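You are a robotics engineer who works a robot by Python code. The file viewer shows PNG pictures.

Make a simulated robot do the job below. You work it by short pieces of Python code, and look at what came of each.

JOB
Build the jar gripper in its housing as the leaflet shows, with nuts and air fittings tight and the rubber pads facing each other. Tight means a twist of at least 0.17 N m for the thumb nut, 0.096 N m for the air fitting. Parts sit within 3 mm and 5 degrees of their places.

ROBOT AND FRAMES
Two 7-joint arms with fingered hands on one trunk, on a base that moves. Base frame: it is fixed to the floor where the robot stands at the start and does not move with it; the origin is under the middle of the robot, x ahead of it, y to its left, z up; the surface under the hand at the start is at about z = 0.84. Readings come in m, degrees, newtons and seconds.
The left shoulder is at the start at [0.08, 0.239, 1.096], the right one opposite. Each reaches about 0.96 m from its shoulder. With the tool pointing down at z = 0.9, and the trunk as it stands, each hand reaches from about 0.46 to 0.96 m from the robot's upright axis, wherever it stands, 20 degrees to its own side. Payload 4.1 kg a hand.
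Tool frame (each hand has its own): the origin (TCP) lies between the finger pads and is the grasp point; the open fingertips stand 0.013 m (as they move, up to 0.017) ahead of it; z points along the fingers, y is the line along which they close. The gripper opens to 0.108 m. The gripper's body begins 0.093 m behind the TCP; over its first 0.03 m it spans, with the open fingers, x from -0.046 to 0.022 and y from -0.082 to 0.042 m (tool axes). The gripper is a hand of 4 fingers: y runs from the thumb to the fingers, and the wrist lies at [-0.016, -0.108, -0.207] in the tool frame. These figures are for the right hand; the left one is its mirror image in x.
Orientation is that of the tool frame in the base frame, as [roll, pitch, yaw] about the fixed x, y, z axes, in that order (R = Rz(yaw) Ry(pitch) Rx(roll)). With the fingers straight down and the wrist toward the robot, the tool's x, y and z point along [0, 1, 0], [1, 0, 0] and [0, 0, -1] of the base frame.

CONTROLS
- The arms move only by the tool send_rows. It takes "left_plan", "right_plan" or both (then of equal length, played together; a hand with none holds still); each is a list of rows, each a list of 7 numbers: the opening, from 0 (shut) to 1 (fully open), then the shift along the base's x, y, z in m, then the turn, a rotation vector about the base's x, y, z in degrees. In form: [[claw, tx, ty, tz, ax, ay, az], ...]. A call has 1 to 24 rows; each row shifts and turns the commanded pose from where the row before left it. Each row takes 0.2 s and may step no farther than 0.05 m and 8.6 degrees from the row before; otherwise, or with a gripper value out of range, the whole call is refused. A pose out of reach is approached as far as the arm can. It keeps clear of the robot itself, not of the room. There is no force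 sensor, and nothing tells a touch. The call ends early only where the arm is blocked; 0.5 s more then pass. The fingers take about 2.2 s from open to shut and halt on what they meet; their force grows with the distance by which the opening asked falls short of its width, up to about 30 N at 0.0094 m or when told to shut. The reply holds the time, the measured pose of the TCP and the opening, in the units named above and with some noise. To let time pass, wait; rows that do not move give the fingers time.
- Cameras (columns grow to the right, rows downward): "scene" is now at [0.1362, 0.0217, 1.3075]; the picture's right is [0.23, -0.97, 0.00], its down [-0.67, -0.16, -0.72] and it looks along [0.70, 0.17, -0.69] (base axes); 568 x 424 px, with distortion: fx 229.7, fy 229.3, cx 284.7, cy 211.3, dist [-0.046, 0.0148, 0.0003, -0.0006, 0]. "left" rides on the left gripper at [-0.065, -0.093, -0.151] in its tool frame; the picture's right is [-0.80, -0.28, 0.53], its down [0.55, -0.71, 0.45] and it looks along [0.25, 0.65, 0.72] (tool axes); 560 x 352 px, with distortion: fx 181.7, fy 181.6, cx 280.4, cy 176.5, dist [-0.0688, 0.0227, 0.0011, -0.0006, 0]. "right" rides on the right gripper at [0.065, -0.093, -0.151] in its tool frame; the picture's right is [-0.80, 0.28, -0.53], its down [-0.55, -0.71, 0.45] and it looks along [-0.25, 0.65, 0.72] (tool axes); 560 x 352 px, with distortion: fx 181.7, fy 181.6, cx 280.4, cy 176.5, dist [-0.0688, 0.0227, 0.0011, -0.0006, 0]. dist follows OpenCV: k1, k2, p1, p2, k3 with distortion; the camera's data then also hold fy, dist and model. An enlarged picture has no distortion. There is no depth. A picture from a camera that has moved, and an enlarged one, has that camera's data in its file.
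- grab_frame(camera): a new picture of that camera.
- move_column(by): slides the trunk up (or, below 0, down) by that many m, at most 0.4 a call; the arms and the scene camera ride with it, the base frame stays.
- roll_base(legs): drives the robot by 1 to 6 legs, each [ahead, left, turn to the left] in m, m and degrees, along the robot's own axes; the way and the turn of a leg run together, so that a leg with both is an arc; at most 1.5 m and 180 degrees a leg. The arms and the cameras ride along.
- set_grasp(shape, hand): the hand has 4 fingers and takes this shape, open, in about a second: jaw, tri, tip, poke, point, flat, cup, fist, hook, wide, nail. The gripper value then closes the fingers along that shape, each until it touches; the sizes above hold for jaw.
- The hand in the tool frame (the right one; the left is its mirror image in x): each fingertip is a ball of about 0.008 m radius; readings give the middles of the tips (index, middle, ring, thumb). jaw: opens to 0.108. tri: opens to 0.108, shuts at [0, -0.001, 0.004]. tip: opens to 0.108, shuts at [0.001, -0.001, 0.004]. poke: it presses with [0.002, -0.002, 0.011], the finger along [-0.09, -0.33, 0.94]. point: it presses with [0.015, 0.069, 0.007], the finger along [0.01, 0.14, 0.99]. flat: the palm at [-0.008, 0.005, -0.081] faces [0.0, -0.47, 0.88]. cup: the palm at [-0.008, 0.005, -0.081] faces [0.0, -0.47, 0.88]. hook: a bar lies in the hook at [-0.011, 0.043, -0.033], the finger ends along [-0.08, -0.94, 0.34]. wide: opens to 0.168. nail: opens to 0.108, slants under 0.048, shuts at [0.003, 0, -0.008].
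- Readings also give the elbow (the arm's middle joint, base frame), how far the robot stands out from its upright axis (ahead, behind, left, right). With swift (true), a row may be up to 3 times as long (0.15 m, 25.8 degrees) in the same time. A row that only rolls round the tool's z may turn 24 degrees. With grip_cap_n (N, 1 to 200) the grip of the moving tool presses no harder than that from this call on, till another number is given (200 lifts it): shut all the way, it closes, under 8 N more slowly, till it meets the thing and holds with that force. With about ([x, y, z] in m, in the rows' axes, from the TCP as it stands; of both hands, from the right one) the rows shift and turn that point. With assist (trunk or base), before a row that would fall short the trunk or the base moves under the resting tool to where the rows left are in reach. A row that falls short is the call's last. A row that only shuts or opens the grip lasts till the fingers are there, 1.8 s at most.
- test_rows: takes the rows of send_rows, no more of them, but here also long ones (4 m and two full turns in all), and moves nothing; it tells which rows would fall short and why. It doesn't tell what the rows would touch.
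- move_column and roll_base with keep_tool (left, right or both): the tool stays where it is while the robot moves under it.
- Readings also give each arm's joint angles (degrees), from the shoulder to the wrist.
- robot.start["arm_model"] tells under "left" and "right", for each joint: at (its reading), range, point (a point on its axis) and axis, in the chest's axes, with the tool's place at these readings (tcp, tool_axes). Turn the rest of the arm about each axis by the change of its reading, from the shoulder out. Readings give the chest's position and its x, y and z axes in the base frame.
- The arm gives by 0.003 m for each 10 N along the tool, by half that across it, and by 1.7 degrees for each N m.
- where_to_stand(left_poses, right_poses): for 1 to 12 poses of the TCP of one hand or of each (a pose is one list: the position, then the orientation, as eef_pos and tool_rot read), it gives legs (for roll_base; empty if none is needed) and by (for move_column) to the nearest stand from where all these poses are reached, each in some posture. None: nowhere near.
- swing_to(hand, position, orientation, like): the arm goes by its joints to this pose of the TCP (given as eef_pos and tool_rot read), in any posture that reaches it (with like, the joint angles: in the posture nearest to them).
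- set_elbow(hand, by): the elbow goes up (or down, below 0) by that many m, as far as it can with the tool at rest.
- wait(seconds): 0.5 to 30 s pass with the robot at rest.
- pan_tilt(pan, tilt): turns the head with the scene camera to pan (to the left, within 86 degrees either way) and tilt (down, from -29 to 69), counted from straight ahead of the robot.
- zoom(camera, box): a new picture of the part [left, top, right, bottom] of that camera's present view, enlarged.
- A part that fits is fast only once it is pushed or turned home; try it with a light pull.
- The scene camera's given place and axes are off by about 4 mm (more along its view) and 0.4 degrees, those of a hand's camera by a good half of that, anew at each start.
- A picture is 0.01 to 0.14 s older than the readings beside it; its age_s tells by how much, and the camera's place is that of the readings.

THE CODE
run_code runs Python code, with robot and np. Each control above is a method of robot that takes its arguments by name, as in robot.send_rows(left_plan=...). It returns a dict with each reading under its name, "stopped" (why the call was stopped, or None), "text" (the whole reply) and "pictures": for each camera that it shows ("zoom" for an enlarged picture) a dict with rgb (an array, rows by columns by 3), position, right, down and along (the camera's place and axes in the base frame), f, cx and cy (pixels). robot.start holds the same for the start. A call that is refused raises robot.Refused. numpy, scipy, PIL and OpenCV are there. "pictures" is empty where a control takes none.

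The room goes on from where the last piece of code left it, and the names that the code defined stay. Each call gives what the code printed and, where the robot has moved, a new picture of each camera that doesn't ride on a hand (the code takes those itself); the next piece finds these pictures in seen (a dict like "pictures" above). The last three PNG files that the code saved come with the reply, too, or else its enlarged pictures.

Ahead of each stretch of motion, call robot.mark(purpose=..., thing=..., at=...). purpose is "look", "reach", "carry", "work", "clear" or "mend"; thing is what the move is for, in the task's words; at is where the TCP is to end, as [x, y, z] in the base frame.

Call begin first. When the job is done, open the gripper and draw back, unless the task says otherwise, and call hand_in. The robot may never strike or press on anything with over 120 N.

Request:
begin()

```text
The code runs in /workdir/runs/start0.
time: 0.0
left_eef_pos: [0.5075, 0.4386, 1.1013]
left_tool_rot: [-179.9, 0.0, 89.9]
left_grip_width: 0.1076
left_shape: jaw
left_fingertips: [[-0.009, 0.0618, 0.0038], [0.0102, 0.0626, 0.0045], [0.0274, 0.0627, 0.0], [0.0073, -0.061, 0.0015]]
left_joint angles: [26.4, 89.4, 10.7, 127.4, 86.4, -91.5, 44.3]
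left_elbow: [0.1598, 0.6131, 1.1202]
right_eef_pos: [0.6507, -0.0074, 1.1334]
right_tool_rot: [-179.9, 0.1, 89.9]
right_grip_width: 0.1077
right_shape: jaw
right_fingertips: [[0.009, 0.0606, 0.0035], [-0.0096, 0.0617, 0.0041], [-0.0282, 0.0613, 0.0002], [-0.0074, -0.0613, 0.0019]]
right_joint angles: [101.0, 40.3, -55.8, 82.0, -109.9, 96.5, -120.7]
right_elbow: [0.4434, -0.3268, 1.2371]
trunk travel left (down, up): [-0.6, 0.34]
robot x, y, heading: [-0.0028, 0.0026, 0.0]
stands out: [0.732, 0.289, 0.69, 0.403]
chest position: [0.0043, 0.0027, 1.0934]
chest axes: [[1.0, 0.0, -0.0038], [0.0, 1.0, -0.0017], [0.0038, 0.0017, 1.0]]
head pan, tilt: [13.5, 43.3]
at 0 s; pictures: scene
```

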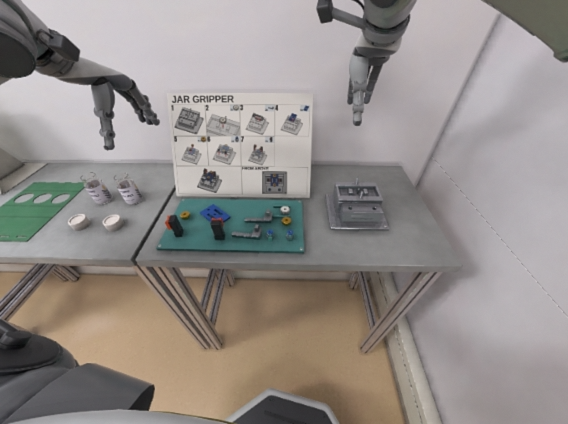

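```python
from PIL import Image
import cv2, json
print(robot.start.keys())
def save(p,name):
    Image.fromarray(p['rgb']).save(name)
r=robot.zoom(camera='scene',box=[160,85,320,205]);p=r['pictures']['zoom'];save(p,'a.png');print(p['rgb'].shape,{k:v for k,v in p.items() if k!='rgb'})
r=robot.zoom(camera='scene',box=[150,175,310,275]);save(r['pictures']['zoom'],'b.png')
r=robot.zoom(camera='scene',box=[315,165,405,240]);save(r['pictures']['zoom'],'c.png')
print(r['text'])
```

```text
dict_keys(['stopped', 'text', 'time', 'left_eef_pos', 'left_tool_rot', 'left_grip_width', 'left_shape', 'left_fingertips', 'left_joint angles', 'left_elbow', 'right_eef_pos', 'right_tool_rot', 'right_grip_width', 'right_shape', 'right_fingertips', 'right_joint angles', 'right_elbow', 'trunk travel left (down, up)', 'robot x, y, heading', 'stands out', 'chest position', 'chest axes', 'head pan, tilt', 'pictures', 'arm_model'])
(421, 568, 3) {'position': array([0.1362, 0.0217, 1.3075]), 'right': array([ 2.336e-01, -9.723e-01,  7.000e-04]), 'down': array([-0.6699, -0.1615, -0.7246]), 'along': array([ 0.7047,  0.1688, -0.6891]), 'f': 785.3, 'cx': 440.5, 'cy': 442.7, 'age_s': 0.045}
5.53 times; it has an f, cx and cy of its own
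at 0 s; pictures: a.png, b.png, c.png
```

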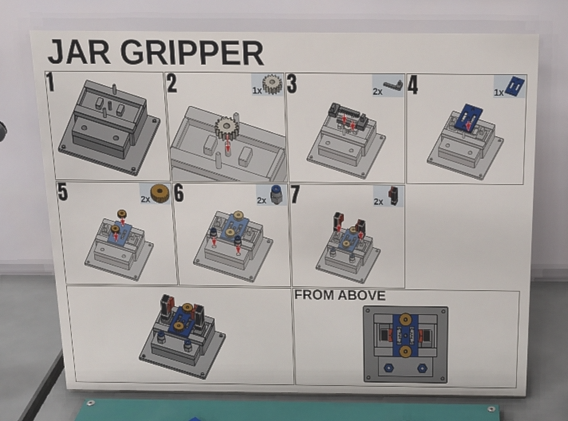

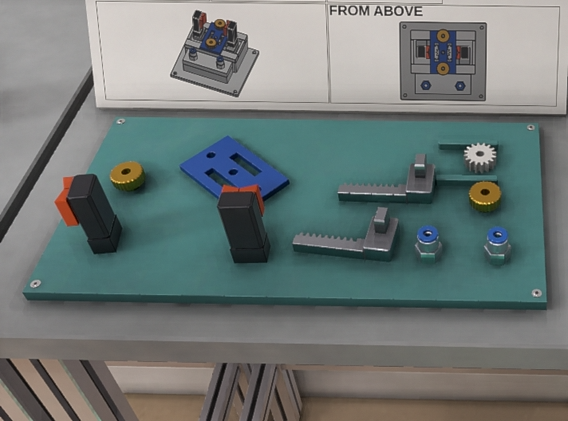

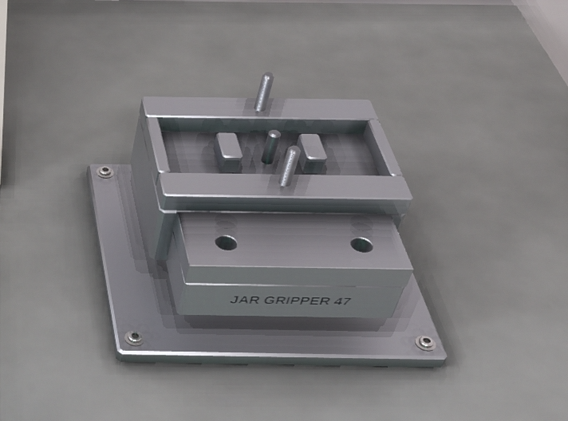

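```python
def zoom(box,name,cam='scene',scale=2):
    r=robot.zoom(camera=cam,box=[float(b) for b in box]);p=r['pictures']['zoom']
    im=Image.fromarray(p['rgb'])
    if scale!=1: im=im.resize((int(im.width*scale),int(im.height*scale)),Image.LANCZOS)
    im.save(name); return p
p1=zoom([168,100,243,142],'a.png')
p2=zoom([238,100,313,142],'b.png')
p3=zoom([168,132,243,172],'c.png')
print(json.dumps(robot.start['arm_model'],default=lambda x:np.array(x).tolist()))
```

```text
{"left": {"at": [26.39, 89.45, 10.69, 127.43, 86.39, -91.5, 44.33], "range": [[-66.0, 170.0], [-23.0, 147.0], [-147.0, 147.0], [2.0, 144.0], [-164.0, 164.0], [-115.0, 115.0], [-172.0, 172.0]], "point": [[0.0659, 0.1638, 0.0008], [0.0755, 0.2368, 0.0031], [0.0911, 0.3505, 0.0058], [0.1526, 0.6121, 0.0304], [0.2297, 0.5607, 0.0901], [0.3899, 0.4502, 0.2196], [0.4233, 0.4503, 0.1758]], "axis": [[0.0011, -0.9548, -0.2971], [0.8942, -0.132, 0.4278], [-0.1354, -0.9905, -0.0228], [0.5851, -0.0613, -0.8086], [-0.5527, 0.6996, -0.453], [-0.5554, -0.7144, -0.4256], [-0.6067, -0.0019, 0.7949]], "slides": [false, false, false, false, false, false, false], "tcp": [0.4994, 0.4345, 0.0132], "tool_axes": [[-0.0001, 1.0, 0.0023], [1.0, 0.0001, 0.0061], [0.0061, 0.0023, -1.0]]}, "right": {"at": [100.97, 40.3, -55.78, 82.02, -109.9, 96.54, -120.68], "range": [[-66.0, 170.0], [-23.0, 147.0], [-147.0, 147.0], [2.0, 144.0], [-164.0, 164.0], [-115.0, 115.0], [-172.0, 172.0]], "point": [[0.0659, -0.1675, 0.0003], [0.0871, -0.2335, 0.025], [0.1907, -0.2706, 0.0578], [0.4391, -0.3288, 0.146], [0.5015, -0.2527, 0.1956], [0.5318, -0.0278, 0.2515], [0.5652, -0.0277, 0.2078]], "axis": [[-0.0011, -0.9558, 0.2939], [0.1939, -0.2886, -0.9376], [0.9018, -0.3238, 0.2862], [-0.3775, -0.2681, 0.8864], [0.3335, 0.8536, 0.4002], [-0.6838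, 0.5112, -0.5207], [0.6068, 0.0021, -0.7948]], "slides": [false, false, false, false, false, false, false], "tcp": [0.6413, -0.011, 0.0453], "tool_axes": [[-0.0004, 1.0, 0.0024], [1.0, 0.0003, 0.0063], [0.0063, 0.0024, -1.0]]}}
at 0 s; pictures: a.png, b.png, c.png
```

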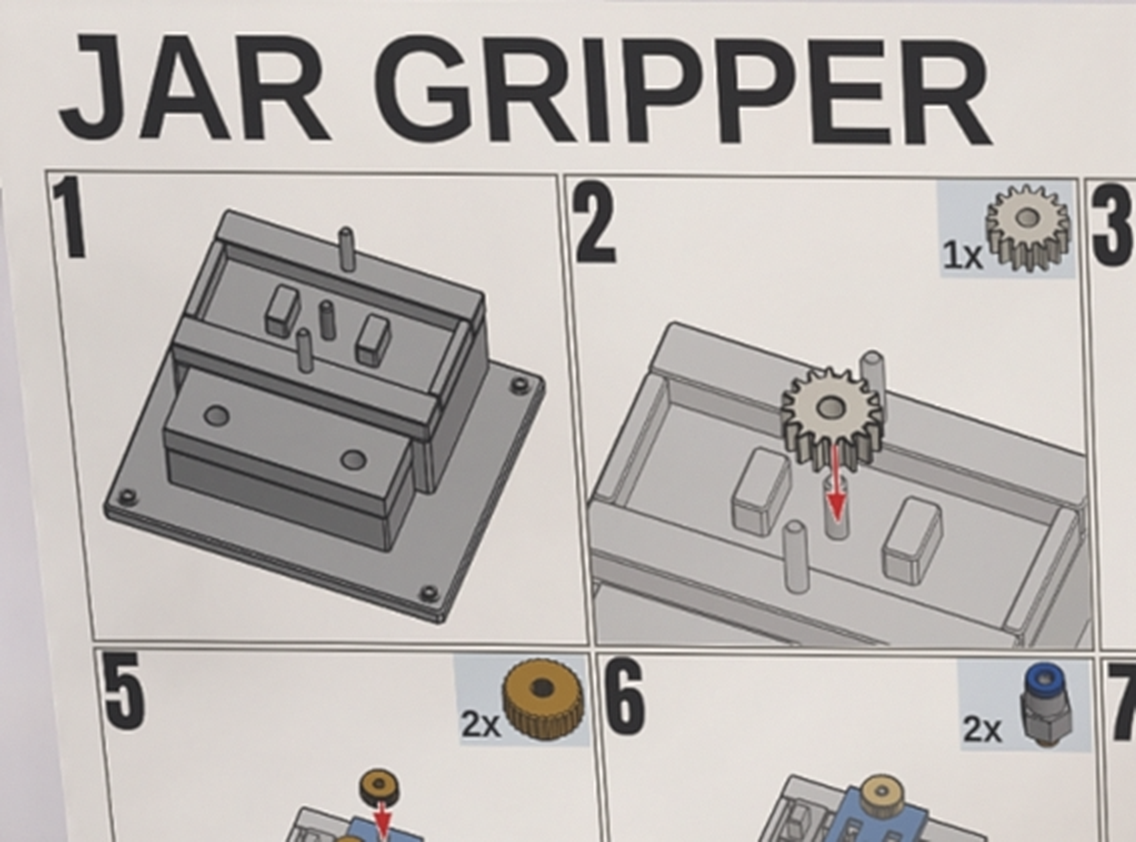

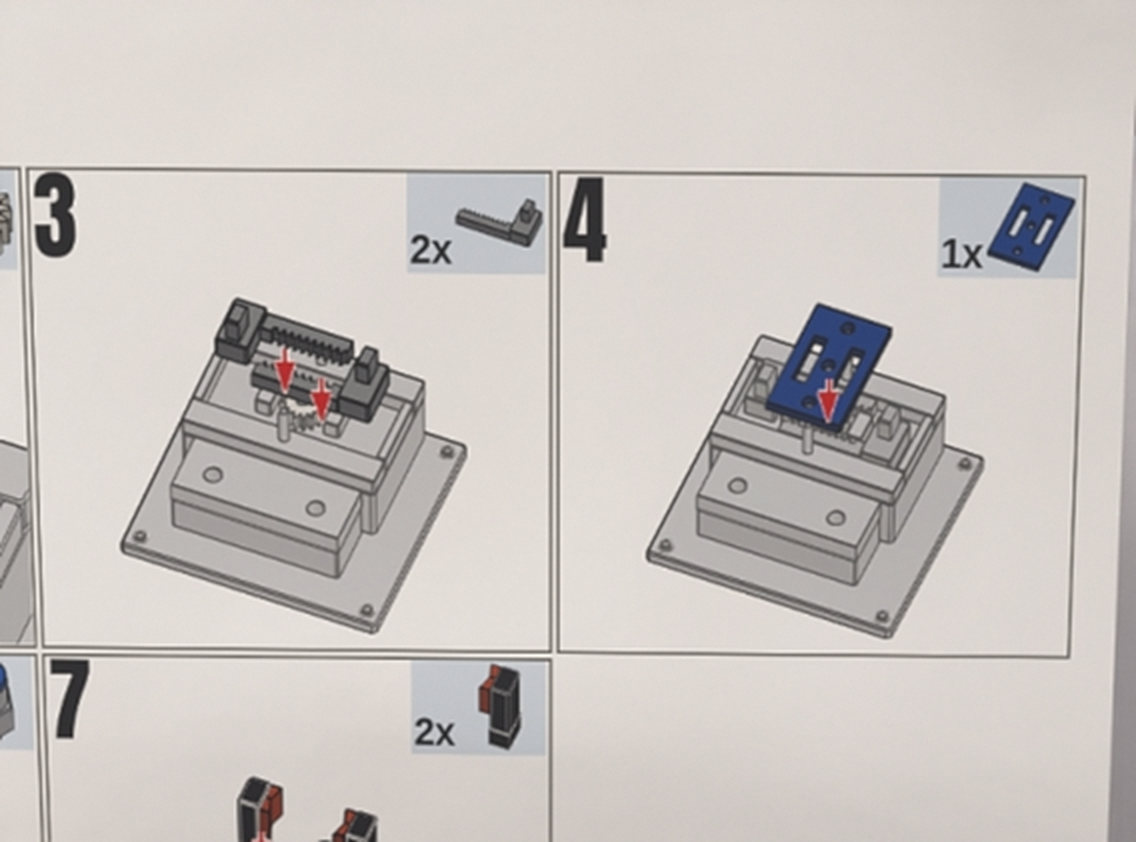

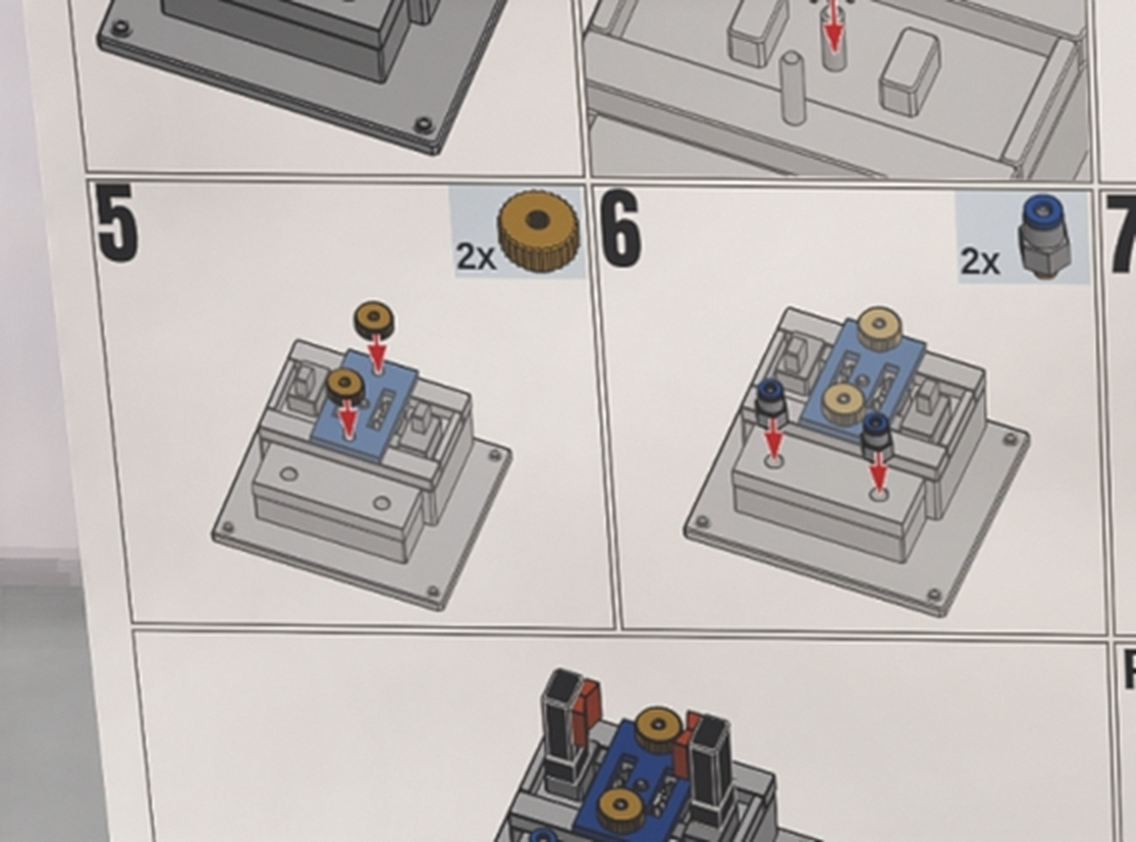

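```python
p1=zoom([238,133,283,170],'a.png')
p2=zoom([185,163,235,198],'b.png')
p3=zoom([250,165,300,200],'c.png')
```

```text
at 0 s; pictures: a.png, b.png, c.png
```

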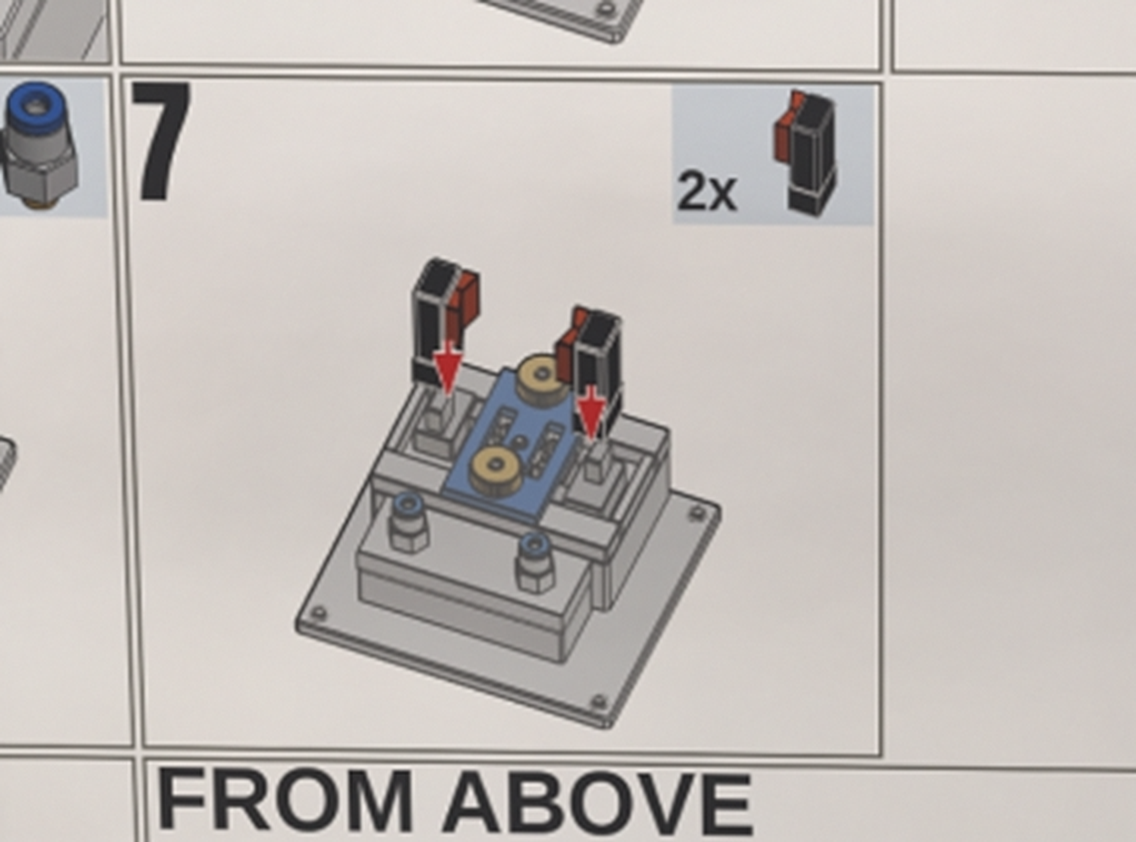

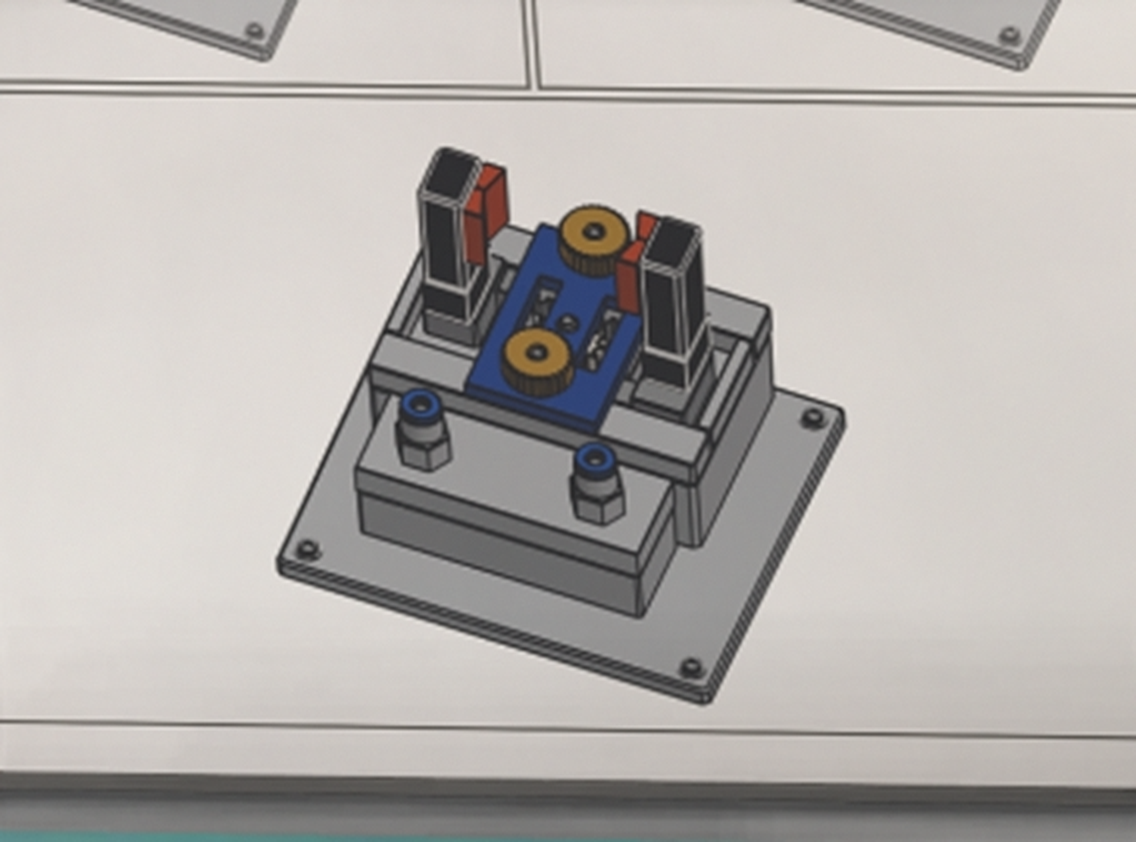

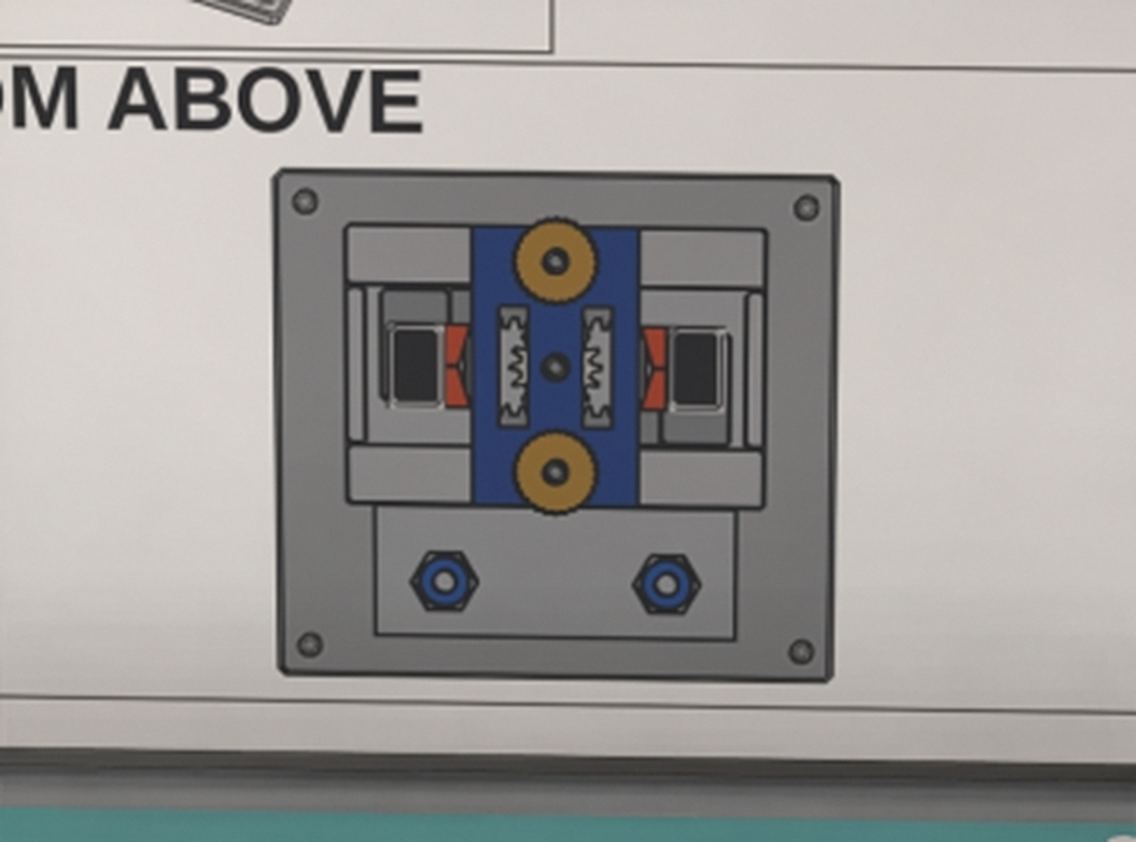

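```python
S={}
S['m1']=zoom([150,190,235,255],'a.png')
S['m2']=zoom([222,190,307,255],'b.png')
S['h']=zoom([315,170,400,235],'c.png')
for k in S: print(k,{kk:v for kk,v in S[k].items() if kk!='rgb'})
```

```text
m1 {'position': array([0.1362, 0.0217, 1.3075]), 'right': array([ 2.336e-01, -9.723e-01,  7.000e-04]), 'down': array([-0.6699, -0.1615, -0.7246]), 'along': array([ 0.7047,  0.1688, -0.6891]), 'f': 1463.8, 'cx': 878.0, 'cy': 138.0, 'age_s': 0.045}
m2 {'position': array([0.1362, 0.0217, 1.3075]), 'right': array([ 2.336e-01, -9.723e-01,  7.000e-04]), 'down': array([-0.6699, -0.1615, -0.7246]), 'along': array([ 0.7047,  0.1688, -0.6891]), 'f': 1478.9, 'cx': 414.7, 'cy': 137.8, 'age_s': 0.045}
h {'position': array([0.1362, 0.0217, 1.3075]), 'right': array([ 2.336e-01, -9.723e-01,  7.000e-04]), 'down': array([-0.6699, -0.1615, -0.7246]), 'along': array([ 0.7047,  0.1688, -0.6891]), 'f': 1467.5, 'cx': -186.1, 'cy': 267.6, 'age_s': 0.045}
at 0 s; pictures: a.png, b.png, c.png
```

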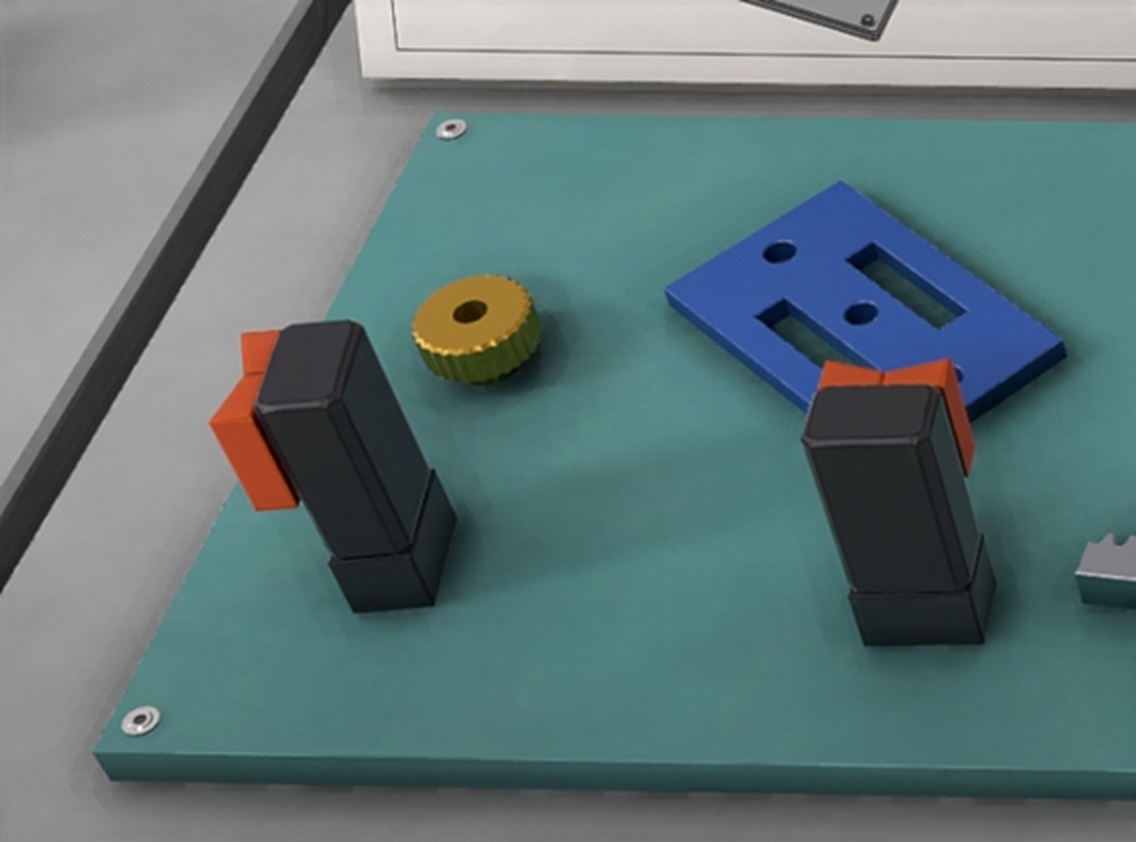

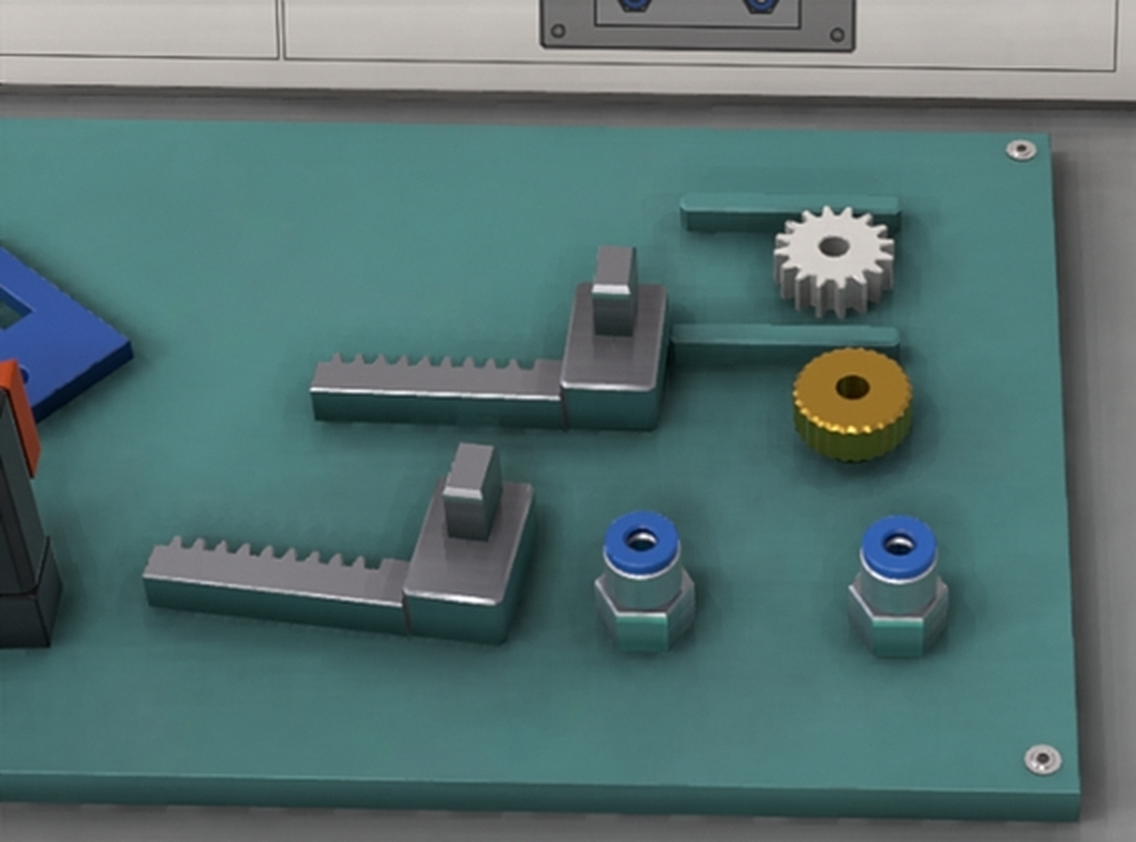

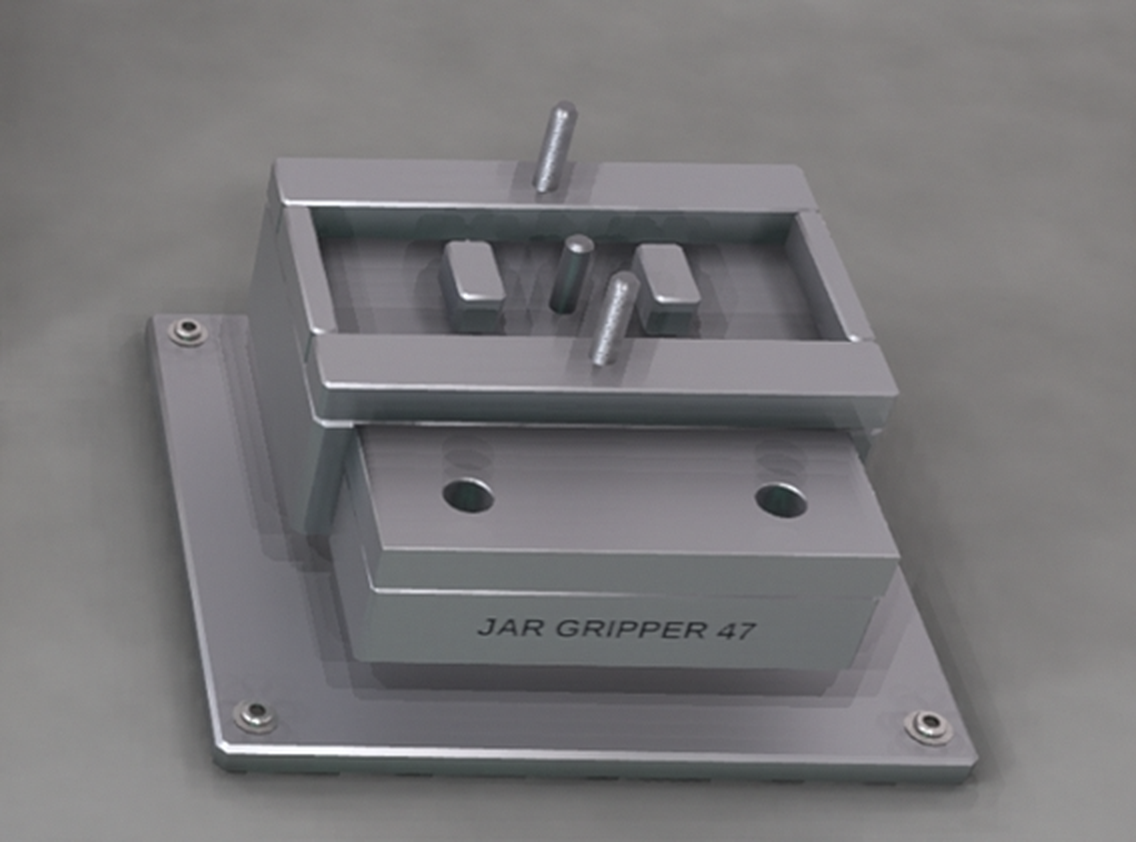

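```python
for c,n in (('left','a.png'),('right','b.png')):
    r=robot.grab_frame(camera=c);p=r['pictures'][c];S[c+'0']=p
    Image.fromarray(p['rgb']).resize((1120,704),Image.LANCZOS).save(n)
    print({kk:v for kk,v in p.items() if kk!='rgb'})
```

```text
{'position': array([0.4142, 0.3734, 1.2533]), 'right': array([-0.2835, -0.7993, -0.53  ]), 'down': array([-0.7073,  0.5475, -0.4473]), 'along': array([ 0.6476,  0.248 , -0.7205]), 'f': 181.7, 'cx': 280.4, 'cy': 176.5, 'fy': 181.6, 'dist': array([-0.0688,  0.0227,  0.0011, -0.0006,  0.    ]), 'model': 'radial', 'age_s': 0.054}
{'position': array([0.5569, 0.0585, 1.2855]), 'right': array([ 0.2843, -0.7967,  0.5332]), 'down': array([-0.7067, -0.5501, -0.4451]), 'along': array([ 0.6479, -0.2503, -0.7194]), 'f': 181.7, 'cx': 280.4, 'cy': 176.5, 'fy': 181.6, 'dist': array([-0.0688,  0.0227,  0.0011, -0.0006,  0.    ]), 'model': 'radial', 'age_s': 0.053}
at 0 s; pictures: a.png, b.png
```

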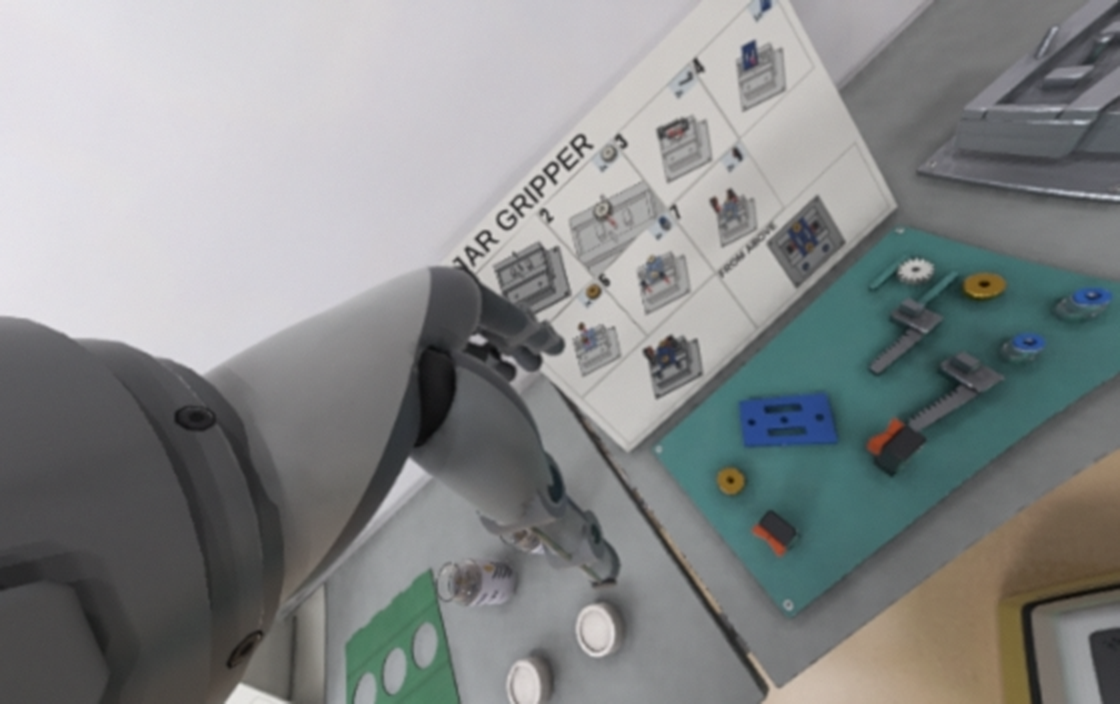

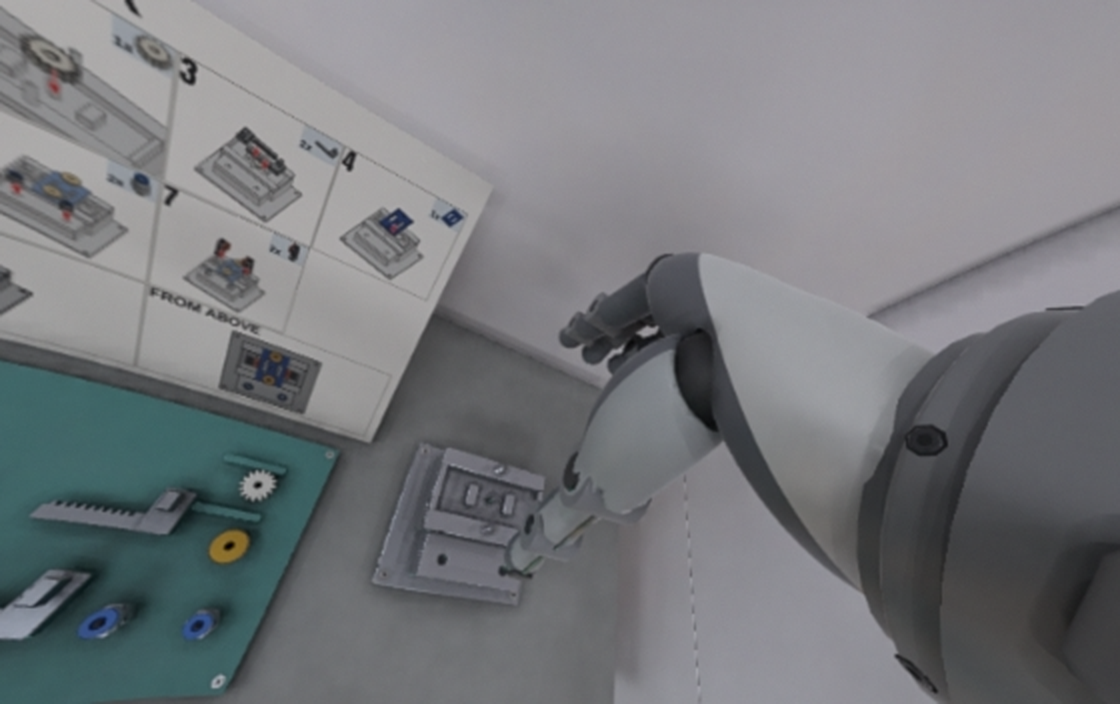

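```python
S['rh']=zoom([180,212,290,312],'a.png',cam='right')
S['rm']=zoom([10,205,180,352],'b.png',cam='right')
S['lm']=zoom([420,105,560,215],'c.png',cam='left')
for k in ('rh','rm','lm'): print(k,S[k]['rgb'].shape,{kk:v for kk,v in S[k].items() if kk!='rgb'})
```

```text
rh (350, 560, 3) {'position': array([0.5569, 0.0585, 1.2855]), 'right': array([ 0.2843, -0.7967,  0.5332]), 'down': array([-0.7067, -0.5501, -0.4451]), 'along': array([ 0.6479, -0.2503, -0.7194]), 'f': 601.3, 'cx': 436.7, 'cy': -118.0, 'age_s': 0.053}
rm (350, 560, 3) {'position': array([0.5569, 0.0585, 1.2855]), 'right': array([ 0.2843, -0.7967,  0.5332]), 'down': array([-0.7067, -0.5501, -0.4451]), 'along': array([ 0.6479, -0.2503, -0.7194]), 'f': 409.4, 'cx': 677.5, 'cy': -65.3, 'age_s': 0.053}
lm (350, 560, 3) {'position': array([0.4142, 0.3734, 1.2533]), 'right': array([-0.2835, -0.7993, -0.53  ]), 'down': array([-0.7073,  0.5475, -0.4473]), 'along': array([ 0.6476,  0.248 , -0.7205]), 'f': 547.0, 'cx': -345.3, 'cy': 228.5, 'age_s': 0.054}
at 0 s; pictures: a.png, b.png, c.png
```

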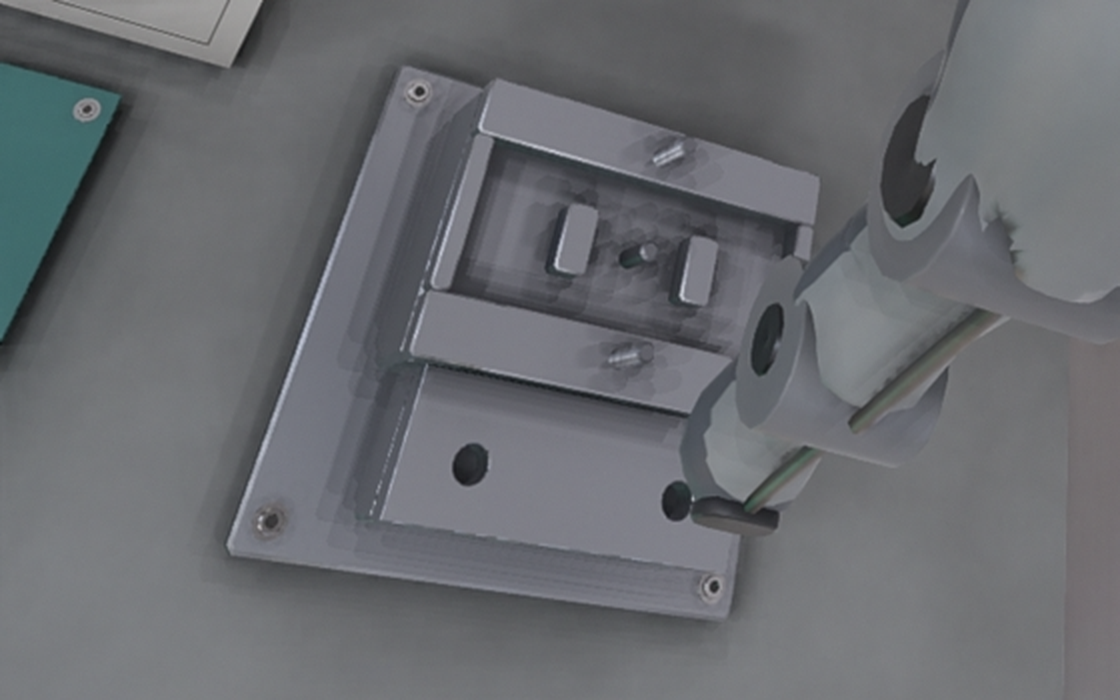

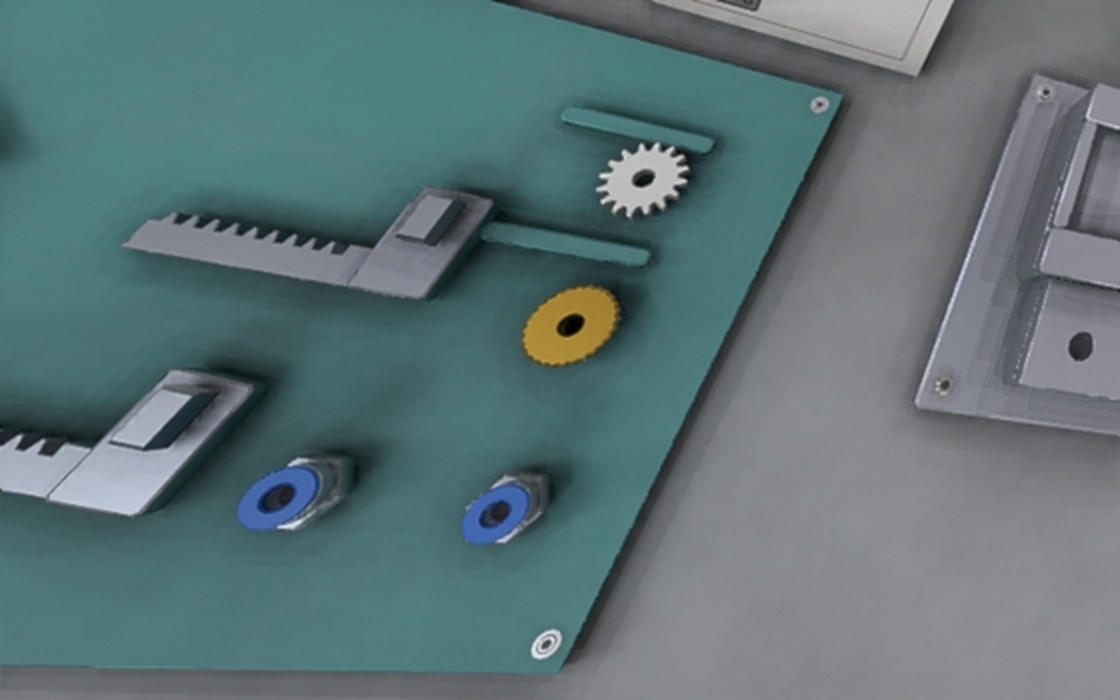

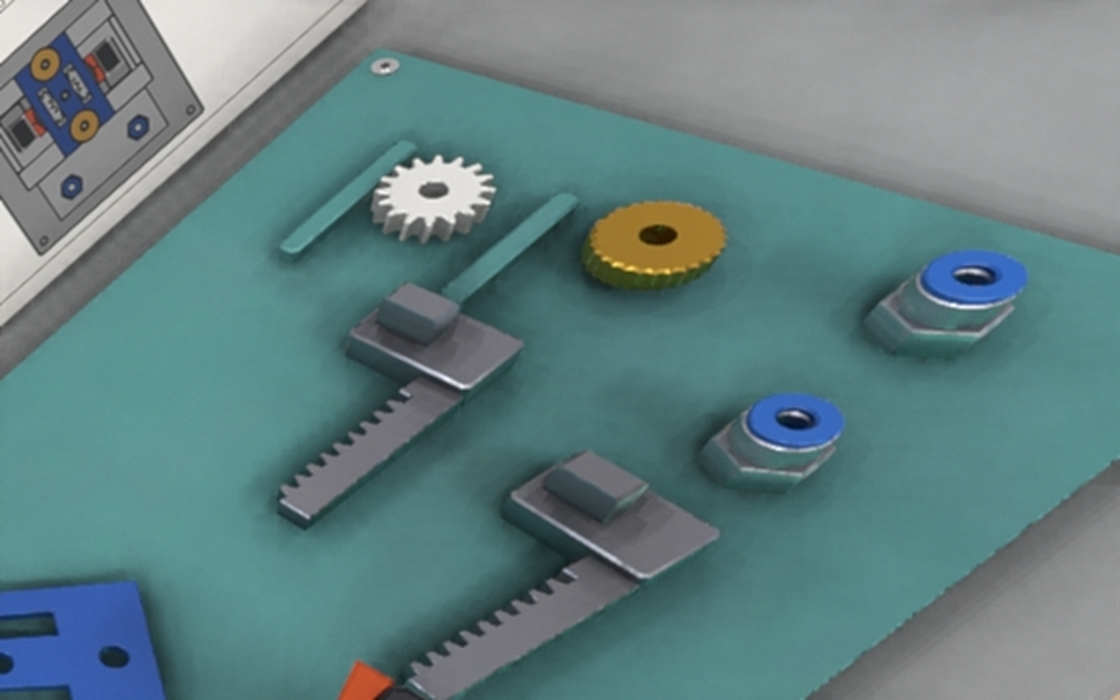

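```python
np.set_printoptions(precision=4,suppress=True,linewidth=160)
from scipy.spatial.transform import Rotation as Rot
def ray(p,uv,s=2):
    u=(uv[0]+0.5)/s-0.5; v=(uv[1]+0.5)/s-0.5
    if 'dist' in p and p.get('dist') is not None:
        K=np.array([[p['f'],0,p['cx']],[0,p.get('fy',p['f']),p['cy']],[0,0,1]])
        x,y=cv2.undistortPoints(np.array([[[u,v]]],float),K,np.array(p['dist'],float)).ravel()
    else:
        x=(u-p['cx'])/p['f']; y=(v-p['cy'])/p['f']
    d=np.array(p['along'])+x*np.array(p['right'])+y*np.array(p['down'])
    return np.array(p['position'],float),d/np.linalg.norm(d)
def tri(obs):
    A=np.zeros((3,3));b=np.zeros(3);R=[]
    for p,uv in obs:
        o,d=ray(p,uv);M=np.eye(3)-np.outer(d,d);A+=M;b+=M@o;R.append((o,M))
    X=np.linalg.solve(A,b)
    return X,[round(1000*np.linalg.norm(M@(X-o)),1) for o,M in R]
def onz(p,uv,z,s=2):
    o,d=ray(p,uv,s);return o+d*(z-o[2])/d[2]
def proj(p,X,s=2):
    v=np.array(X)-p['position'];z=v@p['along'];x=v@p['right']/z;y=v@p['down']/z
    if p.get('dist') is not None:
        k1,k2,p1,p2,k3=p['dist'];r2=x*x+y*y;f=1+k1*r2+k2*r2*r2
        x,y=x*f+2*p1*x*y+p2*(r2+2*x*x),y*f+p1*(r2+2*y*y)+2*p2*x*y
    return (np.array([p['cx']+p['f']*x,p['cy']+p.get('fy',p['f'])*y])+0.5)*s-0.5
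F0={
'matFR':[('m2',(1021,149)),('rm',(819,104)),('lm',(385,66))],
'matNR':[('m2',(1042,758)),('rm',(546,643))],
'gear':[('m2',(834,245)),('rm',(644,178)),('lm',(433,189))],
'nut1':[('m2',(852,386)),('rm',(570,325)),('lm',(658,235))],
'fitL':[('m2',(641,540)),('rm',(279,497)),('lm',(795,419))],
'fitR':[('m2',(899,544)),('rm',(496,514)),('lm',(973,276))],
'hFL':[('h',(187,329)),('rh',(419,92))],
'hNL':[('h',(256,712)),('rh',(270,520))],
'hNR':[('h',(930,722)),('rh',(712,586))],
'holeL':[('h',(468,495)),('rh',(471,464))],
'holeR':[('h',(781,499)),('rh',(677,501))],
'pin':[('h',(579,243)),('rh',(648,252))],
'studN':[('h',(625,278)),('rh',(645,351))],
'studF':[('h',(565,108)),('rh',(685,147))],
'railFL':[('h',(275,159)),('rh',(497,80))],
'railFR':[('h',(800,165)),('rh',(820,177))],
'railNL':[('h',(324,386)),('rh',(412,354))],
}
for k,o in F0.items():
    print(k,*tri([(S[c],uv) for c,uv in o]))
```

```text
matFR [0.6491 0.0999 0.8531] [np.float64(2.7), np.float64(1.6), np.float64(4.1)]
matNR [0.4794 0.0628 0.8551] [np.float64(0.3), np.float64(0.3)]
gear [0.5978 0.1323 0.8623] [np.float64(2.5), np.float64(1.4), np.float64(3.8)]
nut1 [0.5505 0.1173 0.8687] [np.float64(2.5), np.float64(1.4), np.float64(3.7)]
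fitL [0.4935 0.1457 0.8768] [np.float64(2.2), np.float64(1.4), np.float64(3.3)]
fitR [0.504  0.0972 0.8766] [np.float64(2.4), np.float64(1.1), np.float64(3.2)]
hFL [0.7004 0.018  0.8556] [np.float64(0.2), np.float64(0.2)]
hNL [ 0.5777 -0.0083  0.8548] [np.float64(0.2), np.float64(0.2)]
hNR [ 0.6067 -0.1455  0.8558] [np.float64(0.4), np.float64(0.4)]
holeL [ 0.604  -0.0424  0.9008] [np.float64(0.1), np.float64(0.1)]
holeR [ 0.6169 -0.1042  0.9014] [np.float64(0.2), np.float64(0.2)]
pin [ 0.6698 -0.0601  0.9191] [np.float64(0.1), np.float64(0.1)]
studN [ 0.6417 -0.0664  0.9325] [np.float64(0.1), np.float64(0.1)]
studF [ 0.6979 -0.0536  0.9337] [np.float64(0.3), np.float64(0.3)]
railFL [0.6961 0.0049 0.9114] [np.float64(0.4), np.float64(0.4)]
railFR [ 0.7208 -0.1099  0.9118] [np.float64(0.2), np.float64(0.2)]
railNL [ 0.62   -0.0113  0.9105] [np.float64(0.4), np.float64(0.4)]
at 0 s; pictures: none, as the robot has not moved
```

```python
r=robot.grab_frame(camera='scene');S['s0']=r['pictures']['scene']
print({k:v for k,v in S['s0'].items() if k!='rgb'})
Image.fromarray(S['s0']['rgb']).resize((1136,848),Image.LANCZOS).save('a.png')
S['lm2']=zoom([320,185,460,315],'b.png',cam='left')
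S['lh']=zoom([440,0,560,110],'c.png',cam='left')
for i in range(4):
    r=robot.grab_frame(camera='right');print(r['text'],r['pictures']['right']['position'],r['pictures']['right']['along'],[k for k in r])
```

```text
{'position': array([0.1362, 0.0217, 1.3075]), 'right': array([ 0.2336, -0.9723,  0.0007]), 'down': array([-0.6699, -0.1615, -0.7246]), 'along': array([ 0.7047,  0.1688, -0.6891]), 'f': 229.7, 'cx': 284.7, 'cy': 211.3, 'fy': 229.3, 'dist': array([-0.046 ,  0.0148,  0.0003, -0.0006,  0.    ]), 'model': 'radial', 'age_s': 0.045}
taken [0.5569 0.0585 1.2855] [ 0.6479 -0.2503 -0.7194] ['stopped', 'text', 'taken', 'pictures']
taken [0.5569 0.0585 1.2855] [ 0.6479 -0.2503 -0.7194] ['stopped', 'text', 'taken', 'pictures']
taken [0.5569 0.0585 1.2855] [ 0.6479 -0.2503 -0.7194] ['stopped', 'text', 'taken', 'pictures']
taken [0.5569 0.0585 1.2855] [ 0.6479 -0.2503 -0.7194] ['stopped', 'text', 'taken', 'pictures']
at 0 s; pictures: a.png, b.png, c.png
```

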